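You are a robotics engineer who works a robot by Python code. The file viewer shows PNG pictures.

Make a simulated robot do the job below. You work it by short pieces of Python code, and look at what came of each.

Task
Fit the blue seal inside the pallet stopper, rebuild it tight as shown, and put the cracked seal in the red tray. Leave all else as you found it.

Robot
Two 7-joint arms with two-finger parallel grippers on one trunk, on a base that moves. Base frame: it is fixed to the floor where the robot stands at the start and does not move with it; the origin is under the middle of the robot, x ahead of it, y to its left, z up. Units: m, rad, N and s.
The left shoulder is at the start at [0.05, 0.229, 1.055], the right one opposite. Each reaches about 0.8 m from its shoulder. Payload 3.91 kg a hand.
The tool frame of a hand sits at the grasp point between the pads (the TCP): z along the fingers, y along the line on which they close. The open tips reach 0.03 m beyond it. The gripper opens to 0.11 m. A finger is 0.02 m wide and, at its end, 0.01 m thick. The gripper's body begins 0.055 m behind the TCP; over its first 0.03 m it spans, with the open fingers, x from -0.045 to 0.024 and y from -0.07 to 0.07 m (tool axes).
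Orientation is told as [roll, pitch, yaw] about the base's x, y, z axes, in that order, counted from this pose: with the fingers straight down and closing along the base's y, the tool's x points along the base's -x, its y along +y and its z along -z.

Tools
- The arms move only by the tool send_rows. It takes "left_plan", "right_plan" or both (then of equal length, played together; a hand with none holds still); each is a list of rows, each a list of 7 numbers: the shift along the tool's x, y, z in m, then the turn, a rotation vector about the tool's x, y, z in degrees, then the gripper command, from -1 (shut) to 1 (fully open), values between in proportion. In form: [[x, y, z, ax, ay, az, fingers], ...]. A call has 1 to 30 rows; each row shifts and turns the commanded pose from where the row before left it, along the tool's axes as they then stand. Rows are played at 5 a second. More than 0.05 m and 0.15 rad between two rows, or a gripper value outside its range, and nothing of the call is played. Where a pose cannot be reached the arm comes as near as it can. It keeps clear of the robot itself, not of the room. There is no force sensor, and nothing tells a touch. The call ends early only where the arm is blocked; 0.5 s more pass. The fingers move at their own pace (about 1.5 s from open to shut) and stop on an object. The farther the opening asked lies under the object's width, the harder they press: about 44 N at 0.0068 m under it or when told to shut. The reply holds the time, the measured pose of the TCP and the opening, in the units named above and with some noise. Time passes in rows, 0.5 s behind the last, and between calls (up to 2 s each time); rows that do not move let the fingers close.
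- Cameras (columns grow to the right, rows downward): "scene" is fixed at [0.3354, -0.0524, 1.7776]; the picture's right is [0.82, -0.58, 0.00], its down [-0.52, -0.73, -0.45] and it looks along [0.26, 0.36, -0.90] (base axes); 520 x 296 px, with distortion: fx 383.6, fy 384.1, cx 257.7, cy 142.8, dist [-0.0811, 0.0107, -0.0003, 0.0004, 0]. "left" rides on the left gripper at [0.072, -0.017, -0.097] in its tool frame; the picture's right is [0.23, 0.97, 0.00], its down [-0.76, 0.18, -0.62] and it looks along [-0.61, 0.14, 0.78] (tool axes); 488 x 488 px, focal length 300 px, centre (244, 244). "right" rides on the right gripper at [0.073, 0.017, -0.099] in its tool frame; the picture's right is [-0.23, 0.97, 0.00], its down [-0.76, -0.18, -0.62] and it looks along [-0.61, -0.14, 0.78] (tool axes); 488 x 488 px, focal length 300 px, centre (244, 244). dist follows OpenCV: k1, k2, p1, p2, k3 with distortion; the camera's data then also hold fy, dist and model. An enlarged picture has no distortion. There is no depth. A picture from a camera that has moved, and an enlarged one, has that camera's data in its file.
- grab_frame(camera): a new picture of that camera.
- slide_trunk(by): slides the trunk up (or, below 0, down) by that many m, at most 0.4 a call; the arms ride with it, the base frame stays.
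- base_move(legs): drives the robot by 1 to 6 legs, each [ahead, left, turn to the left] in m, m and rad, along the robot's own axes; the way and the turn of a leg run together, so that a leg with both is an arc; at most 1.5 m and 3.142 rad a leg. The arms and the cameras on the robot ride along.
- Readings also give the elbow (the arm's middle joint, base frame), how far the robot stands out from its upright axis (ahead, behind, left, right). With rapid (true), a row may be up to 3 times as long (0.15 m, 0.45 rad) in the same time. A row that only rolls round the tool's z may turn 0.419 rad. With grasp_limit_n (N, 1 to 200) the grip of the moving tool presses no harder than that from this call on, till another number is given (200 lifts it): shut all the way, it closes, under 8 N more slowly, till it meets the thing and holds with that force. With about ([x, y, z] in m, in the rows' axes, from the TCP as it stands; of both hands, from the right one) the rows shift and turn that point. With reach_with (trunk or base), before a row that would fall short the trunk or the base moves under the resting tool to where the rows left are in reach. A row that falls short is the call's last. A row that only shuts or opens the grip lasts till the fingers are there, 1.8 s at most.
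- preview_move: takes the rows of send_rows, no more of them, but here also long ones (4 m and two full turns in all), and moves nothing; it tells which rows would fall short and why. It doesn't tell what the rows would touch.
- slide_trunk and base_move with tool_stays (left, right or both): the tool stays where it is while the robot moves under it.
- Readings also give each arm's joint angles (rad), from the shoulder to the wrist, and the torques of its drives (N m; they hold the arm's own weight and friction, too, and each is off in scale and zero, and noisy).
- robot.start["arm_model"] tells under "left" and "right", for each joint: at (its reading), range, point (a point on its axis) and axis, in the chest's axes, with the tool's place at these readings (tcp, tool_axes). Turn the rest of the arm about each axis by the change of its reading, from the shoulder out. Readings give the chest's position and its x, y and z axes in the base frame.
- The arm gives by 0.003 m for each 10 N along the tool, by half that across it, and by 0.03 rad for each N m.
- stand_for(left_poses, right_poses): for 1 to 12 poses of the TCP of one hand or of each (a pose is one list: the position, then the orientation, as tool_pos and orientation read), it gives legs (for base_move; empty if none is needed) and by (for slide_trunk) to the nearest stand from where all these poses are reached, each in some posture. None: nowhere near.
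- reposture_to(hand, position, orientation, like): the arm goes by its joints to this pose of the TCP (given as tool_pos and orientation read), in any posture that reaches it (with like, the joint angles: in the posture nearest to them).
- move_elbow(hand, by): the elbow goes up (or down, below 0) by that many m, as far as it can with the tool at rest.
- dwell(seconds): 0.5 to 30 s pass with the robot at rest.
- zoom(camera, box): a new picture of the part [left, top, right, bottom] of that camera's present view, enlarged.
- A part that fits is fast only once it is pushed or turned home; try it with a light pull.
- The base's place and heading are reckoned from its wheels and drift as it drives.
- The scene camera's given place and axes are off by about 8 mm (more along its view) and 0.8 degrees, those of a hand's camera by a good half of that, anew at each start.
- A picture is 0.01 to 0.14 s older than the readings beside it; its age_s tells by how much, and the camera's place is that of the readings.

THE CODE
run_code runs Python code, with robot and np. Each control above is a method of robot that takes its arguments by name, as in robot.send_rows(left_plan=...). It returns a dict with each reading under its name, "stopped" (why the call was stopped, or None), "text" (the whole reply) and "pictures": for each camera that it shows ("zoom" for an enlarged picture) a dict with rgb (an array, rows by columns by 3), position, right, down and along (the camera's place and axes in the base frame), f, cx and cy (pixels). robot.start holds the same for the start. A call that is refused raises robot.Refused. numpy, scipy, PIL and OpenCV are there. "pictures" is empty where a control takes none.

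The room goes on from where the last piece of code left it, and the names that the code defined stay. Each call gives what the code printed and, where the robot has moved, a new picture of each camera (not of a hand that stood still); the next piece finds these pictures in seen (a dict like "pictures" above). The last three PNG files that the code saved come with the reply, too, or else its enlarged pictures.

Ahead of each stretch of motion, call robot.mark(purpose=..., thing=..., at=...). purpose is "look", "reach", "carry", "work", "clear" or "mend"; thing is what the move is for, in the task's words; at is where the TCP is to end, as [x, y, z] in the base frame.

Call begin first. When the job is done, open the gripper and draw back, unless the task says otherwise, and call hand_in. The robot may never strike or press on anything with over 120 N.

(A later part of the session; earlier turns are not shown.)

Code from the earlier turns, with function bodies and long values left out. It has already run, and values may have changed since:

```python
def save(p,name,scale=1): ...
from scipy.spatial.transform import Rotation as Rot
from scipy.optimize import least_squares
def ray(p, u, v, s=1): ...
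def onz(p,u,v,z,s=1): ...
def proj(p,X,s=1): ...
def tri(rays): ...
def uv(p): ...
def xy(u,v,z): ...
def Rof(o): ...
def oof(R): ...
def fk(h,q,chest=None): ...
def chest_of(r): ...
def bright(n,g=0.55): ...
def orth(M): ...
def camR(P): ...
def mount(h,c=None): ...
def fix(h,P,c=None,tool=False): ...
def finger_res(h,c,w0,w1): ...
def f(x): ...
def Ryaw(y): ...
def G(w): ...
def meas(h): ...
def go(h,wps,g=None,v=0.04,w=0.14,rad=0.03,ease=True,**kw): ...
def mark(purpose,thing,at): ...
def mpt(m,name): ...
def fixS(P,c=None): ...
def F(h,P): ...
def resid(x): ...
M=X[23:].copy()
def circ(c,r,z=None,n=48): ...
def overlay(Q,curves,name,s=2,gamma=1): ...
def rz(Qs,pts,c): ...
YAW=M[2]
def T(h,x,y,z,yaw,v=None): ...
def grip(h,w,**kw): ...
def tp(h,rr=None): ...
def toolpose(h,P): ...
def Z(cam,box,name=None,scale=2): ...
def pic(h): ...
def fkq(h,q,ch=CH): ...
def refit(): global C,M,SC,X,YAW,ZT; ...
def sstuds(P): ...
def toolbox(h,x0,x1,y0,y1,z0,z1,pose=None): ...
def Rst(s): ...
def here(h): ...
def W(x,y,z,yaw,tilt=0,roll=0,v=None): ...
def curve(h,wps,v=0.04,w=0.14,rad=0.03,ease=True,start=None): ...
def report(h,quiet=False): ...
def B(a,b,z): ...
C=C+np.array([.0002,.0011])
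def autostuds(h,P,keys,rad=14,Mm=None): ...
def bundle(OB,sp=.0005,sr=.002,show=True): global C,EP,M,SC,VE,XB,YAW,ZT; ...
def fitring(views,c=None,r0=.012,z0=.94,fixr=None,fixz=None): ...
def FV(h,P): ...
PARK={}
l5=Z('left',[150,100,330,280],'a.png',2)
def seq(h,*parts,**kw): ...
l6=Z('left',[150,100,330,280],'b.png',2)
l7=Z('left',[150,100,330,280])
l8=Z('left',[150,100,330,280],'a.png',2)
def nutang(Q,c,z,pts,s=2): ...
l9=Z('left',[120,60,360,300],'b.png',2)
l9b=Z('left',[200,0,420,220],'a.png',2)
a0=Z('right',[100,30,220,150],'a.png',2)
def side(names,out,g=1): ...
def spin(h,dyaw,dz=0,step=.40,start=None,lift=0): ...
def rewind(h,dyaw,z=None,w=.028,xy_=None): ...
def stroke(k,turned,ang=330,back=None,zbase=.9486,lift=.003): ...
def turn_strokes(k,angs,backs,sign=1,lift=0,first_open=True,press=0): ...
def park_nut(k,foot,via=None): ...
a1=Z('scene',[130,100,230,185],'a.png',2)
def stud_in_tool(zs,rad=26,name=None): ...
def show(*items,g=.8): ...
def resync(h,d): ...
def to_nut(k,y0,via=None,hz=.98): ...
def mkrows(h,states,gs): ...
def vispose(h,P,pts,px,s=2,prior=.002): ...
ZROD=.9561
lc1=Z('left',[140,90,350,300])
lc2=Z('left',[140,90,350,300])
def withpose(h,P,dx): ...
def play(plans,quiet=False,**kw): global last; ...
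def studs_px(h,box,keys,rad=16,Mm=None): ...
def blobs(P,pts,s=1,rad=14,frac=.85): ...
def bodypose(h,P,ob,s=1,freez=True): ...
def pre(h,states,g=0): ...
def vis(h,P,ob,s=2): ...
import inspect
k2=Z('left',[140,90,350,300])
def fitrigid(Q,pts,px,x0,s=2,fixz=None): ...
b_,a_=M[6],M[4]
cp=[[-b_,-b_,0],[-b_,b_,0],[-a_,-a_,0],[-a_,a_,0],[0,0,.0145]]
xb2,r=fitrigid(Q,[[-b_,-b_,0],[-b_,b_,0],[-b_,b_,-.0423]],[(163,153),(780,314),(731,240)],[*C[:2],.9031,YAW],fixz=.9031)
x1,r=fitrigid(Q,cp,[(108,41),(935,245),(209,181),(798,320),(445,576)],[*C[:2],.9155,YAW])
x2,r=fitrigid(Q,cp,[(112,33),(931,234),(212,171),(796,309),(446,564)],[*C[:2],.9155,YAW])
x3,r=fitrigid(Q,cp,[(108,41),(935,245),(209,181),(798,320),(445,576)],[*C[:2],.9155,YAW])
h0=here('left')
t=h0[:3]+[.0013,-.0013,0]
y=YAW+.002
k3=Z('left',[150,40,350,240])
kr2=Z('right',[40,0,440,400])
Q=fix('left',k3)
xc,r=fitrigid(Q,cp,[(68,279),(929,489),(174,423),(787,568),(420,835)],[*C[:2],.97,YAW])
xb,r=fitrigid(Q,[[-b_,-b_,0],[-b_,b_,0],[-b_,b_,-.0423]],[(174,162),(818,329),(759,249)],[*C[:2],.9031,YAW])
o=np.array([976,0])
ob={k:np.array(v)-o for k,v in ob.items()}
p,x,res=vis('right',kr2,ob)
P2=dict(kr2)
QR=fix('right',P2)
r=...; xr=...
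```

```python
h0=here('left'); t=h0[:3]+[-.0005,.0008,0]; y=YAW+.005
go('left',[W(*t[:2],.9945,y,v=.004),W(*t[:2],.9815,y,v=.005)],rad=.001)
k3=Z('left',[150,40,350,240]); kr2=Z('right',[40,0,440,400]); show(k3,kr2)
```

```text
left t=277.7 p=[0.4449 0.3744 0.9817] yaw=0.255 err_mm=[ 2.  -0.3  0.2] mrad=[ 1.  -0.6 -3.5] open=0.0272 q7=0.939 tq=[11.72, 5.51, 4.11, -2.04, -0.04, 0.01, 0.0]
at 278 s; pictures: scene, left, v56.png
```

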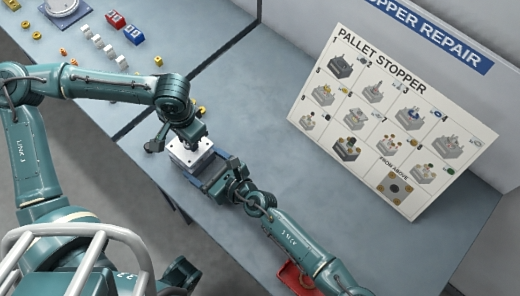

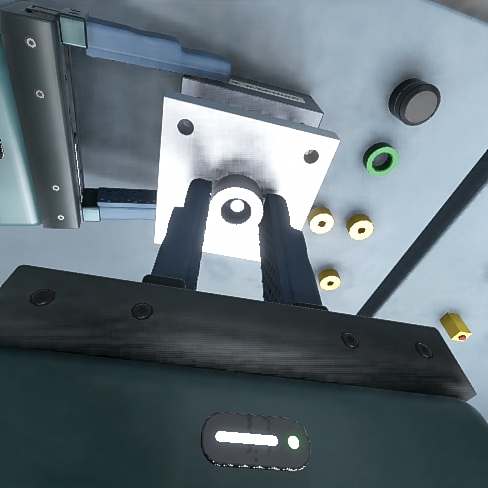

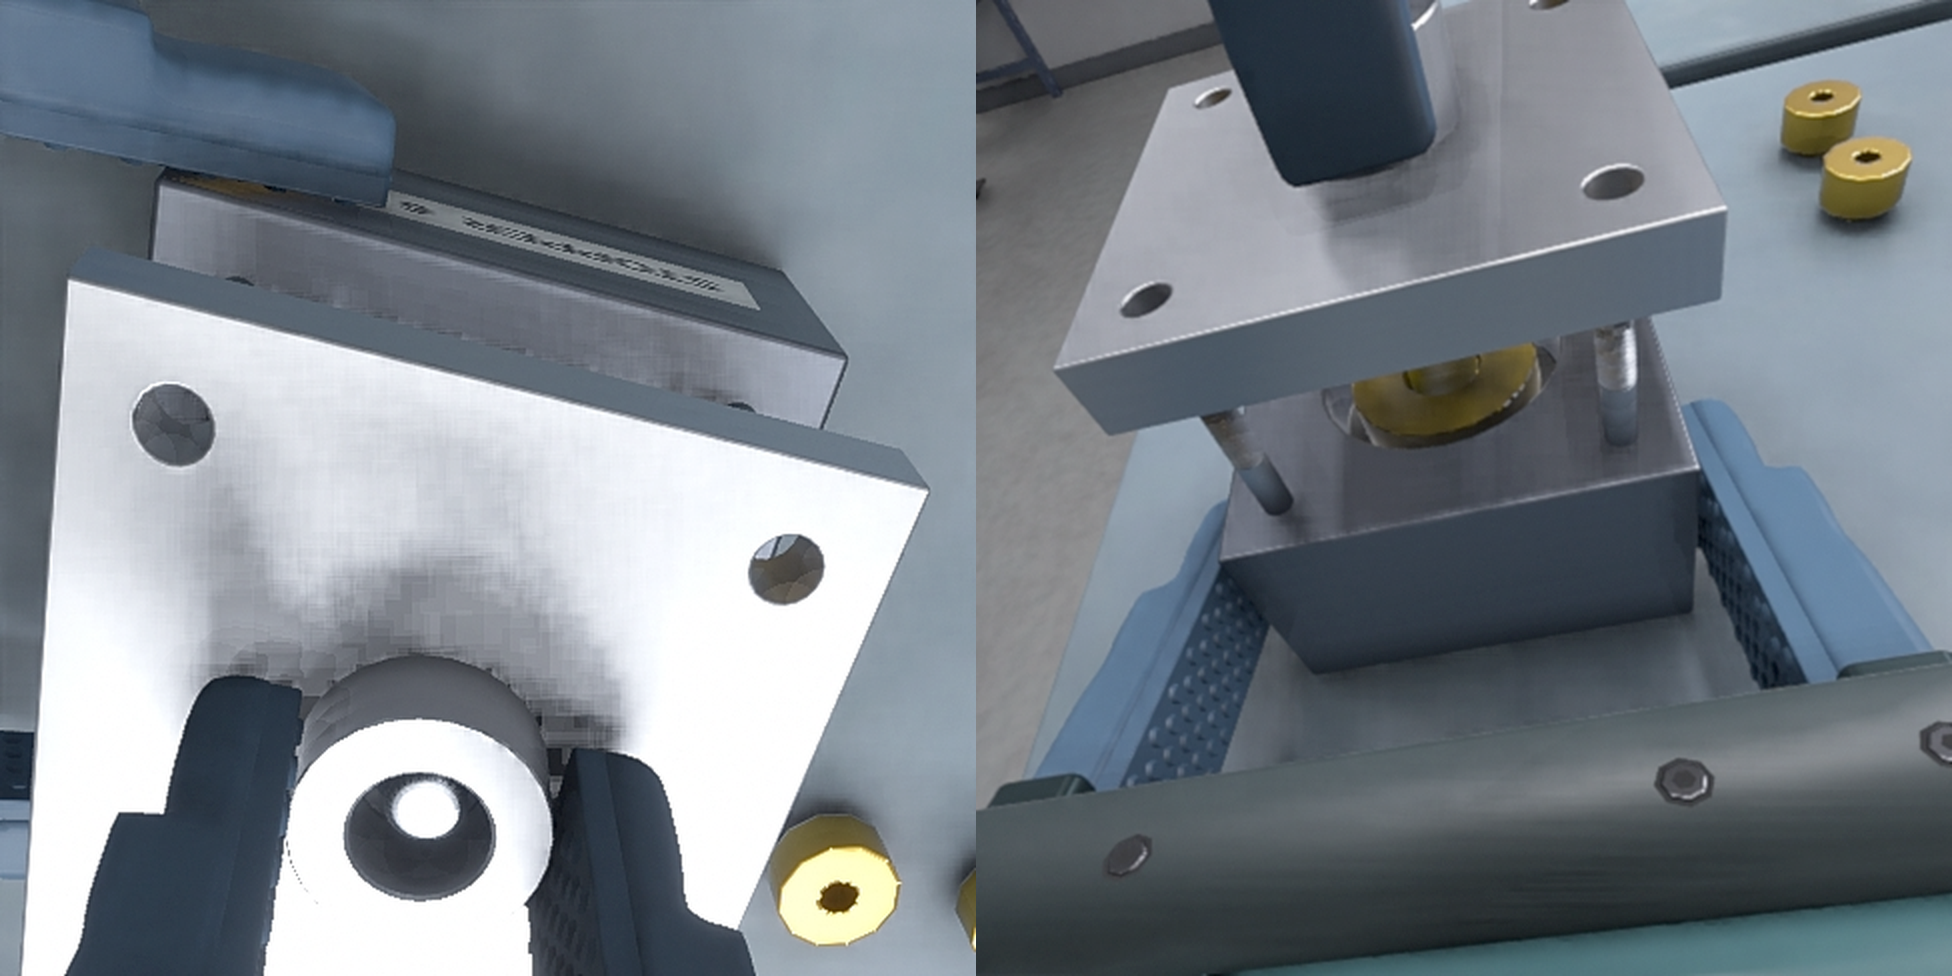

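```python
Q=fix('left',k3)
xc,r=fitrigid(Q,cp,[(68,279),(929,489),(174,423),(787,568),(420,835)],[*C[:2],.97,YAW]);print('cover',xc,r)
xb,r=fitrigid(Q,[[-b_,-b_,0],[-b_,b_,0],[-b_,b_,-.0423]],[(159,180),(848,357),(780,271)],[*C[:2],.9031,YAW]);print('body',xb,r, (xb-xc)*1e3)
xr,r=fitrigid(QR,[[b_,-b_,0],[b_,-b_,-.0124],[-b_,-b_,-.0124],[-b_,-b_,0],[-b_,b_,0],[-a_,-a_,0],[a_,-a_,0],[-a_,a_,0]],np.array([(1727,208),(1720,298),(1109,435),(1055,370),(1168,88),(1146,299),(1612,182),(1213,97)])-o,[*C[:2],.96,YAW]);print('cover from right',xr,r,(xr[:2]-C[:2])*1e3)
print('rod top',onz(Q,426,809,xc[2]+ (ZROD-.9031)-(xc[2]-xb[2]),2), xc[2]-xb[2])
```

```text
cover [0.4448 0.3745 0.9455 0.2489] [ 0.9 -1.7 -1.3 -0.4  0.3  0.5 -0.7 -1.5  0.6  3.3]
body [0.4438 0.3756 0.9017 0.2511] [-0.3 -0.  -1.8 -1.1  2.5  1.4] [ -1.0501   1.1143 -43.778    2.1913]
cover from right [0.4437 0.3733 0.9475 0.2457] [-1.1 -3.7 -0.7  5.   4.1  3.3 -2.5 -3.1  0.9  0.8 -0.5 -0.6  1.1 -1.1 -0.7  0.8] [ 1.608  -1.8875]
rod top [0.4444 0.3748 0.9547] 0.04377800983206093
at 278 s; pictures: none, as the robot has not moved
```

```python
h0=here('left'); t=h0[:3]+[-.0009,.0010,0]; y=YAW+.006
go('left',[W(*t[:2],.9805,y,v=.002),W(*t[:2],.972,y,v=.003)],rad=.0005)
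k3=Z('left',[150,40,350,240]); kr2=Z('right',[40,0,440,400]); show(k3,kr2)
```

```text
left t=279.0 p=[0.4427 0.3751 0.9719] yaw=0.256 err_mm=[ 0.7 -0.6 -0.1] mrad=[ 2.1 -0.7 -4.4] open=0.0272 q7=0.946 tq=[11.6, 5.07, 4.16, -1.47, 0.2, -0.13, 0.0]
at 279 s; pictures: scene, left, v57.png
```

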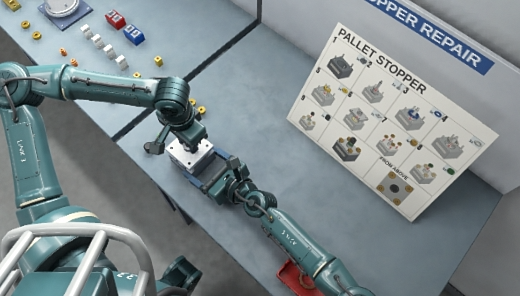

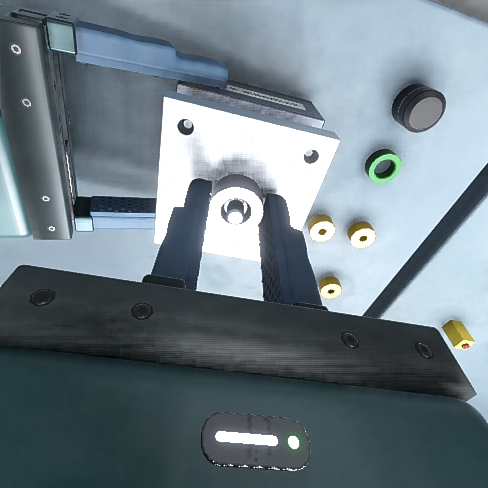

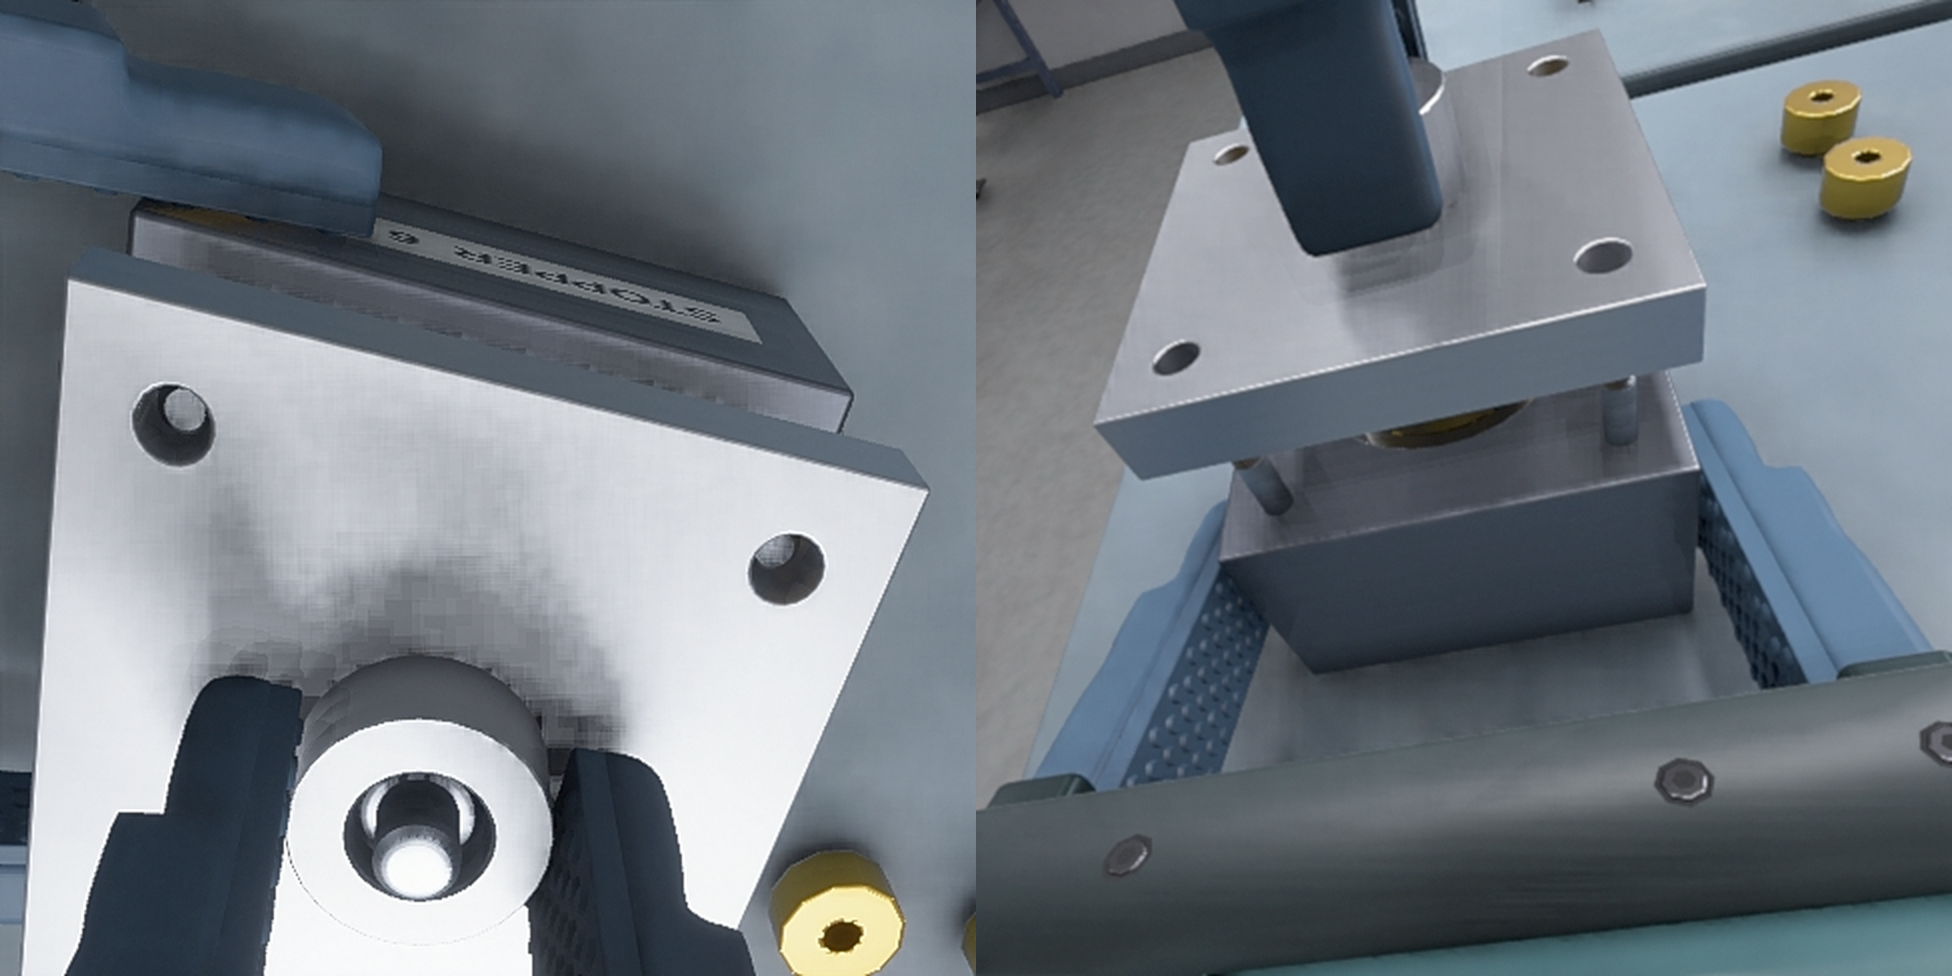

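```python
h0=here('left')
go('left',[W(*h0[:2],.954,h0[3],v=.008),W(*h0[:2],.9496,h0[3],v=.004)],rad=.001)
k4=Z('left',[140,90,350,300]); kr2=Z('right',[40,0,440,400]); show(k4,lc1); show(kr2)
```

```text
left t=280.2 p=[0.4433 0.3756 0.9512] yaw=0.256 err_mm=[ 1.4 -0.1  1.6] mrad=[ 0.3 -0.4 -4.2] open=0.0272 q7=0.96 tq=[11.55, 5.84, 3.66, -1.3, -0.33, -0.02, 0.05]
at 280 s; pictures: scene, left, v58.png, v59.png
```

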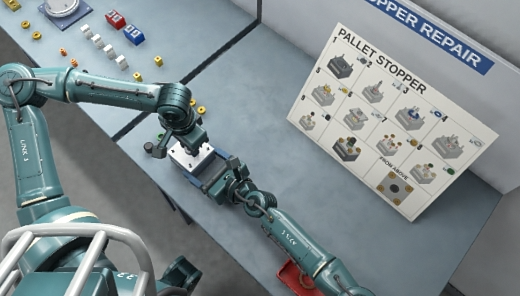

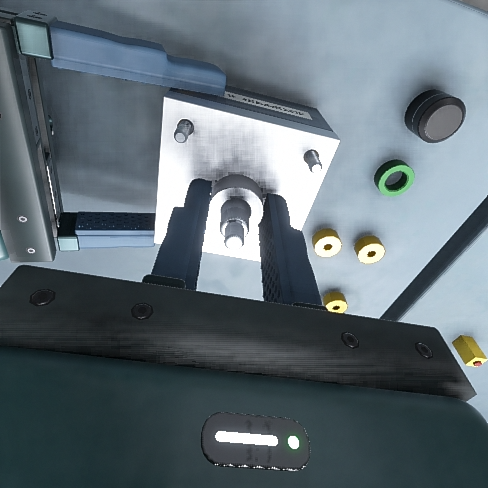

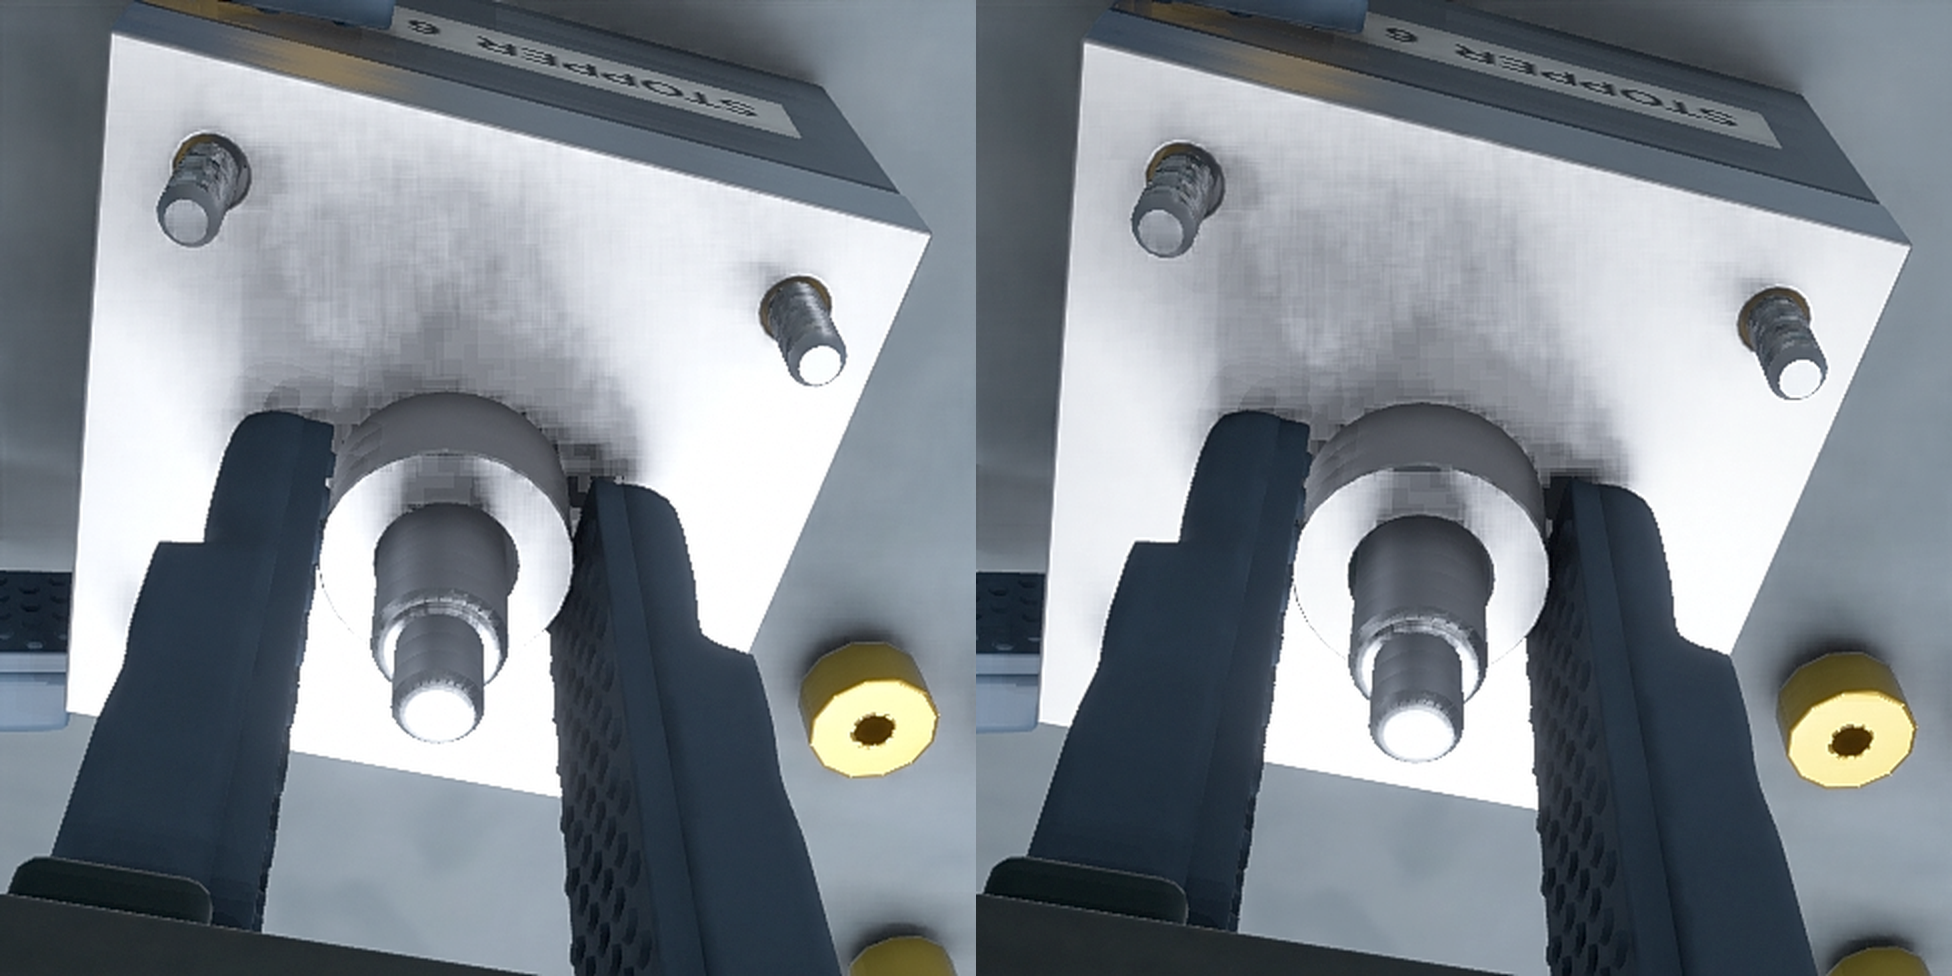

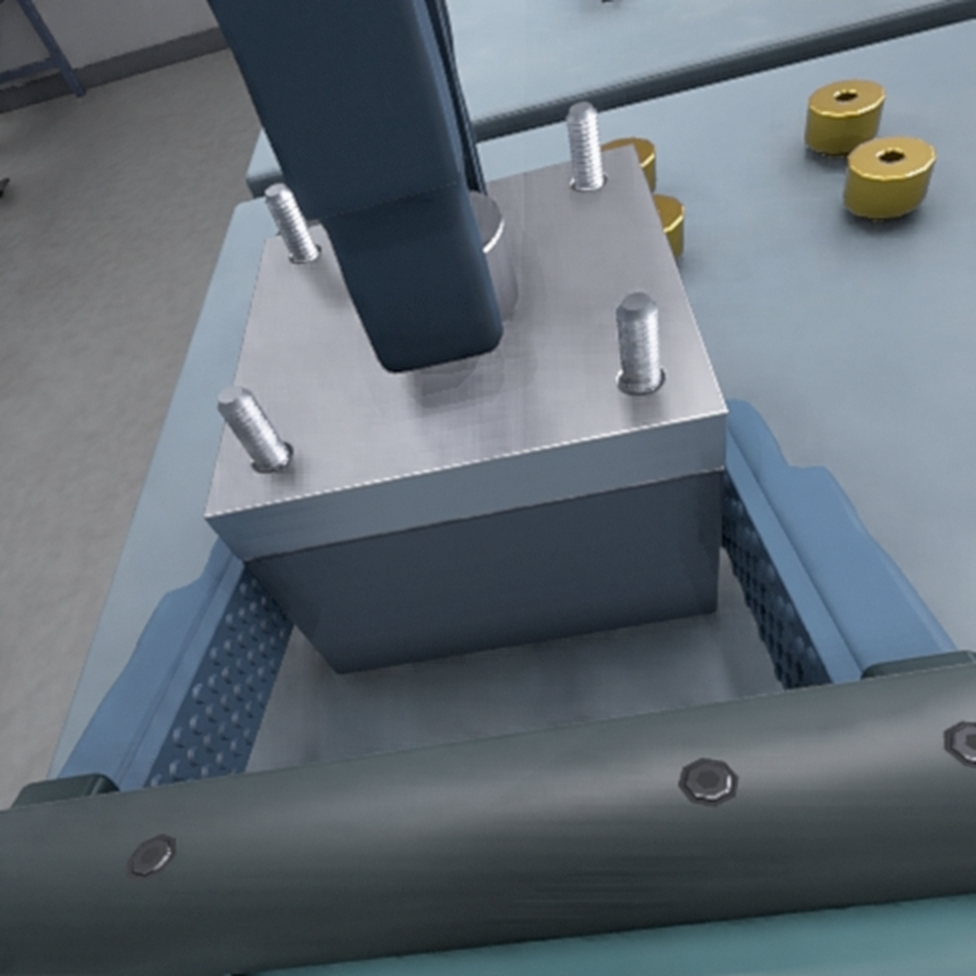

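```python
k5=Z('left',[270,140,450,320]); kr3=Z('right',[250,0,450,200]); show(k5,kr3)
for k,v in PARK.items(): print(k,v['act'], proj(fix('left',k5),[[*v['act'][:2],.8761]],2).round(), proj(fix('right',kr3),[[*v['act'][:2],.8761]],2).round())
```

```text
cap [0.362  0.4672 0.8917] [[ 929. -120.]] [[-416.  504.]]
green [0.403  0.479  0.8937] [[719. 236.]] [[-163.  435.]]
NL [0.4596 0.5046 0.897 ] [[556. 619.]] [[213. 303.]]
FL [0.4701 0.4705 0.8969] [[325. 586.]] [[264. 418.]]
FR [0.5347 0.4858 0.8956] [[160. 881.]] [[756. 302.]]
NR [0.5262 0.5229 0.8955] [[366. 917.]] [[670. 181.]]
cover [0.5599 0.4162 0.9049] [[-278.  844.]] [[1084.  613.]]
yellow [0.5231 0.3023 0.8931] [[-950.  410.]] [[ 827. 1639.]]
at 280 s; pictures: v60.png
```

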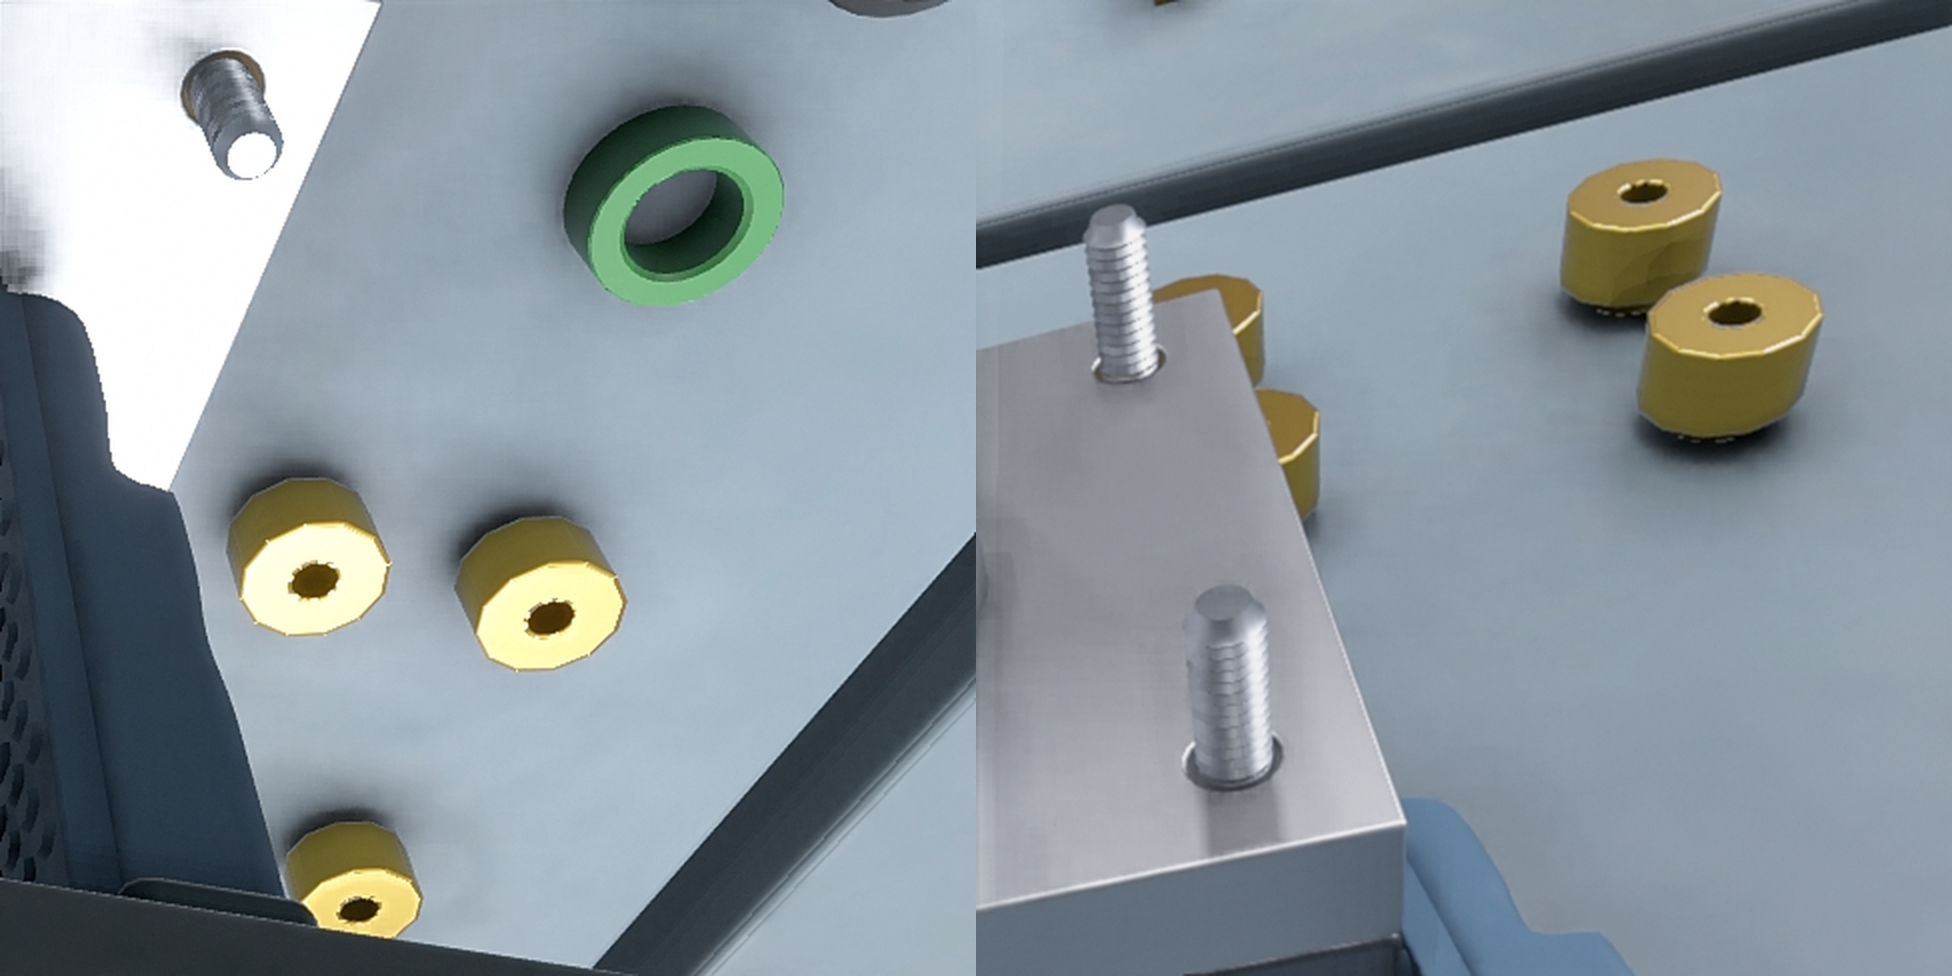

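```python
def vQ(h,P,ob,P2=None):
    p,x,res=vis(h,P,ob);P2=dict(P if P2 is None else P2);P2['tp']=(P['tp'][0]+x[:3],Rot.from_rotvec(x[3:]).as_matrix()@P['tp'][1]);return fix(h,P2),x,res
Q5,x,res=vQ('left',k4,{'cover NR':(112,33),'cover NL':(931,234),'cover FR':(67,711),'stud NL':(820,366),'stud NR':(186,221),'base NL':(820,86)},k5);print(x,res.round(1))
for k,px in {'FL':(315,579),'NL':(550,617),'NR':(359,908)}.items():
    print(k,onz(Q5,*px,.8761,2),onz(Q5,*px,.8771,2),PARK[k]['act'])
print('green',onz(Q5,686,222,.8707,2))
QR3,x,res=vQ('right',kr2,ob,kr3)
for k,px in {'FR':(759,312),'NR':(667,192)}.items(): print(k,onz(QR3,*px,.8761,2),PARK[k]['act'])
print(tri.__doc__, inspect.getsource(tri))
h0=here('left');n=np.array([.4700,.4703]);y0=2.083
wp=[W(*h0[:2],.997,h0[3]+.2,v=.025),W(*B(.035,.06,1.0),1.35,v=.035),W(*n,.965,y0,v=.035),W(*n,.915,y0,v=.03),W(*n,.8945,y0,v=.012)]
st=curve('left',wp,rad=.015,w=.33);print(np.array(st)[:,:4].round(3));print(robot.preview_move(left_plan=mkrows('left',st,0))['text'])
```

```text
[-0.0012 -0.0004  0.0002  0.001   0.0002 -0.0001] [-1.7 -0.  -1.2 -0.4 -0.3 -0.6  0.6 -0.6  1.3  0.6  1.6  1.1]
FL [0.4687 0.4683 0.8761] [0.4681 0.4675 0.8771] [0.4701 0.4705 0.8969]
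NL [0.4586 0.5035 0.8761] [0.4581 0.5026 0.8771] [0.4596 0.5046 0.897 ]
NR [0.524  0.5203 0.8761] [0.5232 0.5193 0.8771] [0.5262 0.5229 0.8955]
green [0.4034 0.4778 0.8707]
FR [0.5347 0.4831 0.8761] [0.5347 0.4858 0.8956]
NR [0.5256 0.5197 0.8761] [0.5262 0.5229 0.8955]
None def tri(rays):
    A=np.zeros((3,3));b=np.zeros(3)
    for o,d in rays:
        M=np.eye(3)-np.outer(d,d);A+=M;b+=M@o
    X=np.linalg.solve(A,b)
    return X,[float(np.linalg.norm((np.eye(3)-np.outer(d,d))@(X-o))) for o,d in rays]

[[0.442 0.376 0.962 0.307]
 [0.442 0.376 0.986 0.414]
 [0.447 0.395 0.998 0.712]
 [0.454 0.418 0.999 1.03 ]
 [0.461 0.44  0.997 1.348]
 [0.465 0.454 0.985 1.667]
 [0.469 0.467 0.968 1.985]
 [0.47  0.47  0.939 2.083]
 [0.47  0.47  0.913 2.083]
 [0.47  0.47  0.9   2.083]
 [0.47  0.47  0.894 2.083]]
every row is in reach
at 280 s; pictures: scene
```

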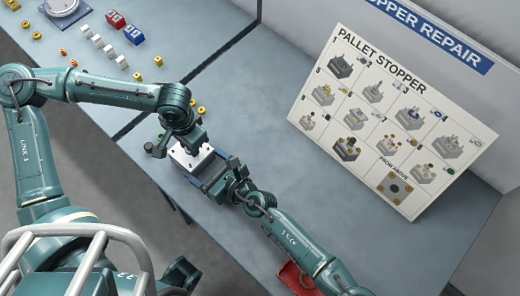

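```python
NUT={'FL':np.array([.4694,.4693]),'NL':np.array([.4592,.5045]),'FR':np.array([.5346,.4853]),'NR':np.array([.5253,.5219])}
h0=here('left');n=NUT['FL'];y0=2.083
wp=[W(*h0[:2],.997,h0[3]+.2,v=.025),W(*B(.035,.06,1.0),1.35,v=.035),W(*n,.965,y0,v=.035),W(*n,.915,y0,v=.03),W(*n,.8945,y0,v=.012)]
st=curve('left',wp,rad=.015,w=.33)
mark('clear','cover',[*h0[:2],.997]); grip('left',.036,quiet=True)
mark('reach','nut',[*n,.8945]); play({'left':(st,[G(.036)]*3+[G(.030)]*(len(st)-3))},rapid=True)
n1=Z('left',[180,150,290,260]); kr=Z('right',[40,0,440,400]); show(n1,kr)
```

```text
left t=283.5 p=[0.4703 0.4681 0.8923] yaw=2.083 err_mm=[ 0.9 -1.2 -2.2] mrad=[-0.6 -2.3 -2. ] open=0.0304 q7=2.475 tq=[12.65, 6.72, 3.69, -1.19, -0.07, -0.08, -0.02]
at 283 s; pictures: scene, left, v61.png
```

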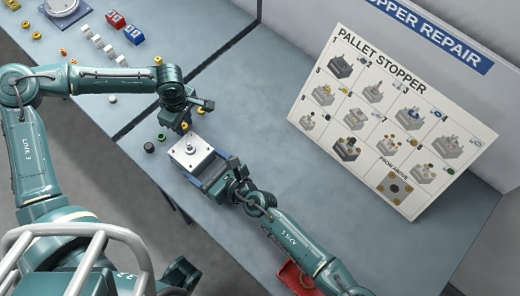

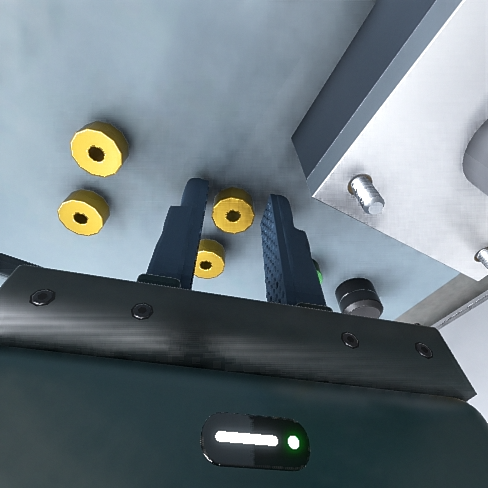

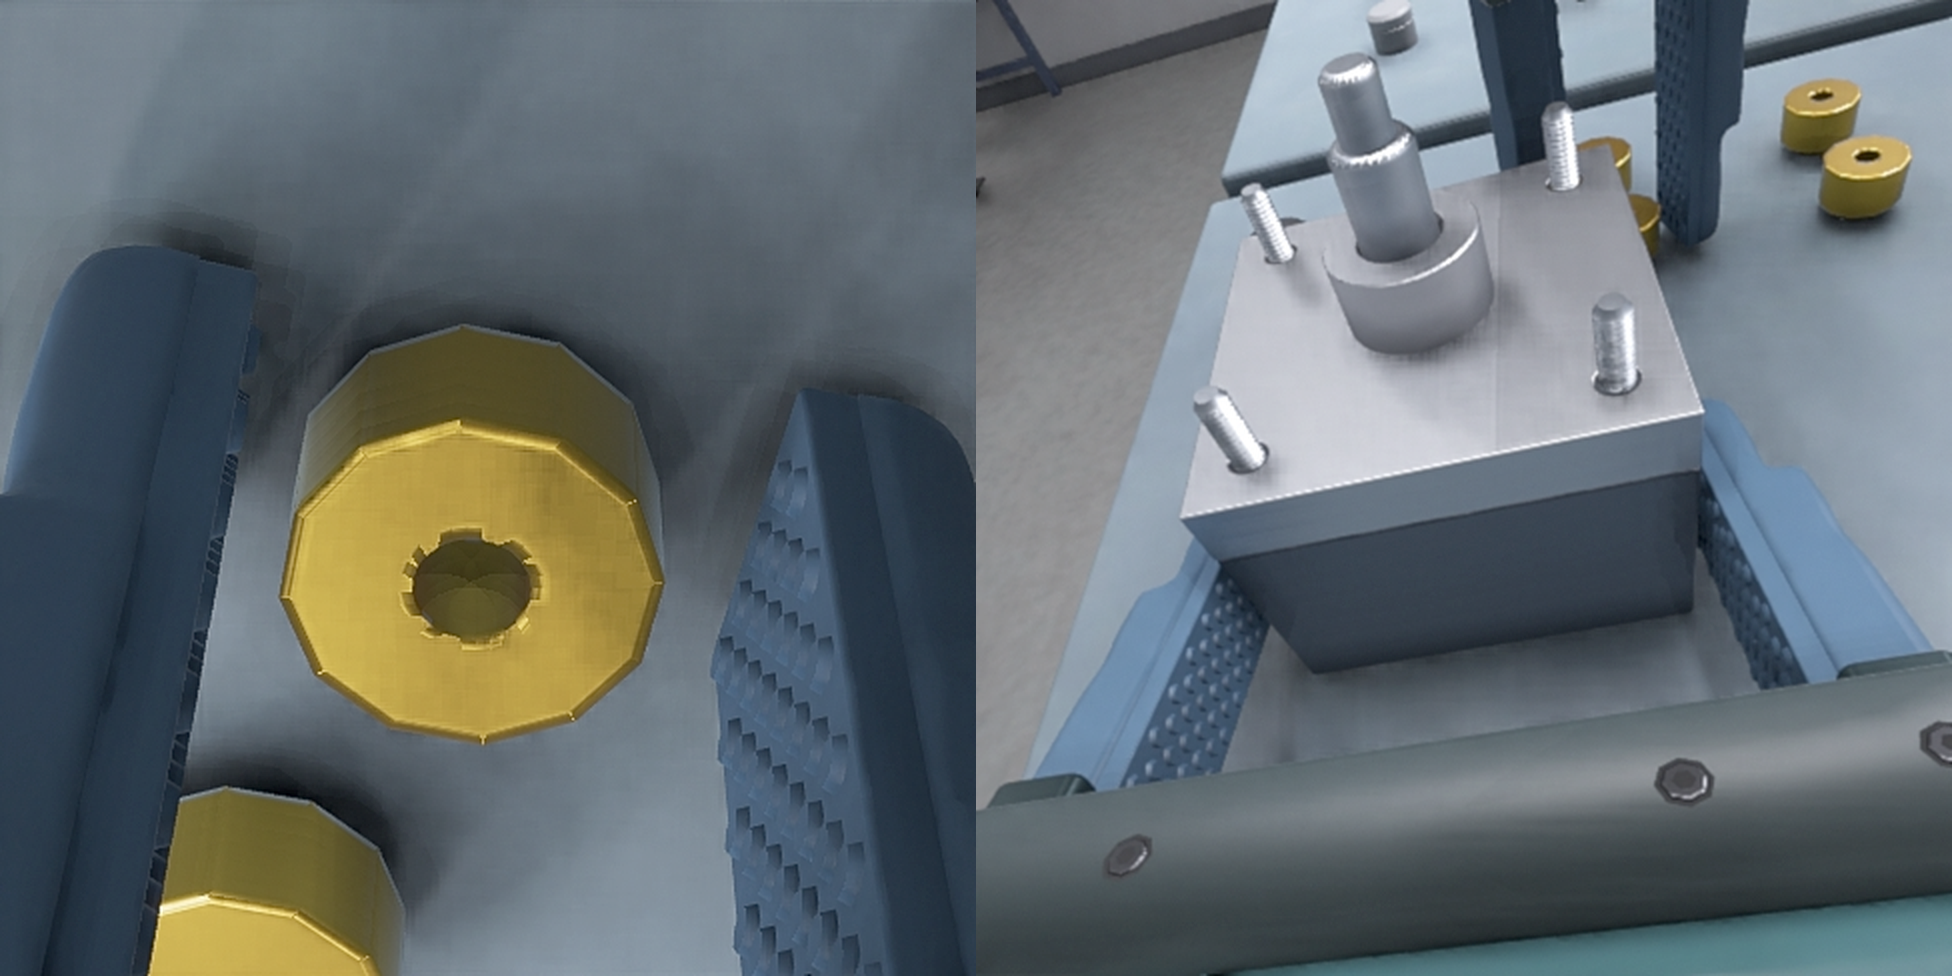

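```python
def fitnut(P,px,R=None,z=None,s=2):
    Qt=fix('left',P,tool=True);px=np.array(px,float)
    g=np.array([ (lambda o,d:o+d*(.019-o[2])/d[2])(*ray(Qt,*p,s)) for p in px]);c=g.mean(0)
    an=np.arctan2(g[:,1]-c[1],g[:,0]-c[0]);ph=np.angle(np.exp(12j*an).mean())/12;k=np.round((an-ph)/(np.pi/6))
    def f(x):
        r=x[4] if R is None else R;zz=x[2] if z is None else z;a=x[3]+k*np.pi/6
        return np.r_[(proj(Qt,np.c_[x[0]+r*np.cos(a),x[1]+r*np.sin(a),np.full(len(a),zz)],s)-px).ravel(),(x[2]-.019)*.01,(x[4]-.0107)*.01]
    r=least_squares(f,[c[0],c[1],.019,ph,.0107],x_scale=.001);x=r.x.copy()
    if R is not None:x[4]=R
    if z is not None:x[2]=z
    return dict(xyz_mm=(x[:3]*1e3).round(2),ang=round(np.degrees(x[3]),1),R=round(x[4]*1e3,2),rms=round(float(np.sqrt((r.fun**2).mean())),1))
V=[(461,421),(556,438),(636,501),(662,583),(641,661),(572,719),(483,741),(390,724),(319,672),(283,597),(298,513),(365,449)]
for z in (.017,.018,.019,.020,.021): print(fitnut(n1,V,z=z))
n2=Z('left',[270,60,488,278]); show(n2)
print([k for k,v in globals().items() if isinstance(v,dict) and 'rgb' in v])
```

```text
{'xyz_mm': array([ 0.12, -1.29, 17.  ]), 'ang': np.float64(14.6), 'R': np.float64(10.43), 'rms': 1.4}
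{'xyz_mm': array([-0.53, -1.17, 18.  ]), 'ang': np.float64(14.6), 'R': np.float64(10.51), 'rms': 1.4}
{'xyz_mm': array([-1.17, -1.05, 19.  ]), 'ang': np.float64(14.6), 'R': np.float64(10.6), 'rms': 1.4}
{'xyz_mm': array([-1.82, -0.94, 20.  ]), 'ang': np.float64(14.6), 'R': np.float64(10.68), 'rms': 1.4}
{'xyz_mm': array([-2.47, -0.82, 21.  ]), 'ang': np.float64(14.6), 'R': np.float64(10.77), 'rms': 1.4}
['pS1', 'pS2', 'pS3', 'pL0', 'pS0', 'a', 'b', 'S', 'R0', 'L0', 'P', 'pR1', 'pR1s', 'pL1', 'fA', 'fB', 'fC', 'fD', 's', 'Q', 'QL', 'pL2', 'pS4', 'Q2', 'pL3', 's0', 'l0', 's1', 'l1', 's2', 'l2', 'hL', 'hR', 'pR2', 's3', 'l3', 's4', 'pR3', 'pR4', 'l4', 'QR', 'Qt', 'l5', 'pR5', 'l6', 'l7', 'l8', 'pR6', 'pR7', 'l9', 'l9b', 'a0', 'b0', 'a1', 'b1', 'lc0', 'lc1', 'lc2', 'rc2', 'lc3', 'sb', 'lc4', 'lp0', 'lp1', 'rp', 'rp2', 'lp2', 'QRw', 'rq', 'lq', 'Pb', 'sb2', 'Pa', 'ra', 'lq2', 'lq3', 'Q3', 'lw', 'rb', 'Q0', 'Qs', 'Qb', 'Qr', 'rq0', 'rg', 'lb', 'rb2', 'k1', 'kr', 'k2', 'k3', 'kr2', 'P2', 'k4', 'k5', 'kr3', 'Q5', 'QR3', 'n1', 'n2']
at 283 s; pictures: v62.png
```

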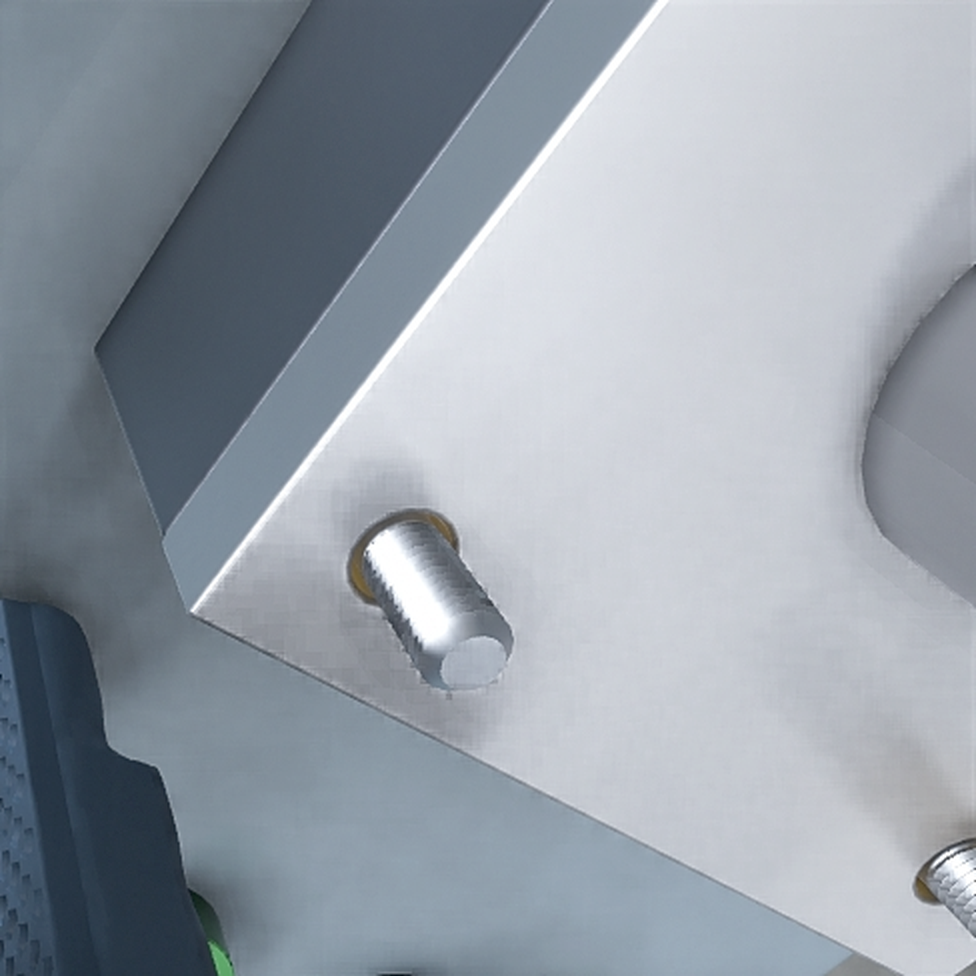

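```python
hf=mpt(M,'stud FL').copy();hf[2]=.9155
p,x,res=vis('left',n2,{'stud FL':(472,661),'cover FL':(190,612),'btop FL':(164,535),'base FL':(95,352),tuple(hf):(403,557)});print(p,x,res.round(1))
show(l5,l6);show(l7,l8)
print([(P['tp'][0].round(4)) for P in (l5,l6,l7,l8,l9,l9b,a0,a1)])
```

```text
[0.4696 0.4667 0.8956] [-0.0007 -0.0014  0.0033 -0.0004 -0.0011 -0.0018] [ 0.2  0.9  1.3 -0.  -0.7 -0.4 -0.2 -0.3 -0.7 -0.4]
Traceback (most recent call last):
  File "code108", line 4, in <module>
    print([(P['tp'][0].round(4)) for P in (l5,l6,l7,l8,l9,l9b,a0,a1)])
            ~^^^^^^
KeyError: 'tp'
at 283 s; pictures: v63.png, v64.png
```

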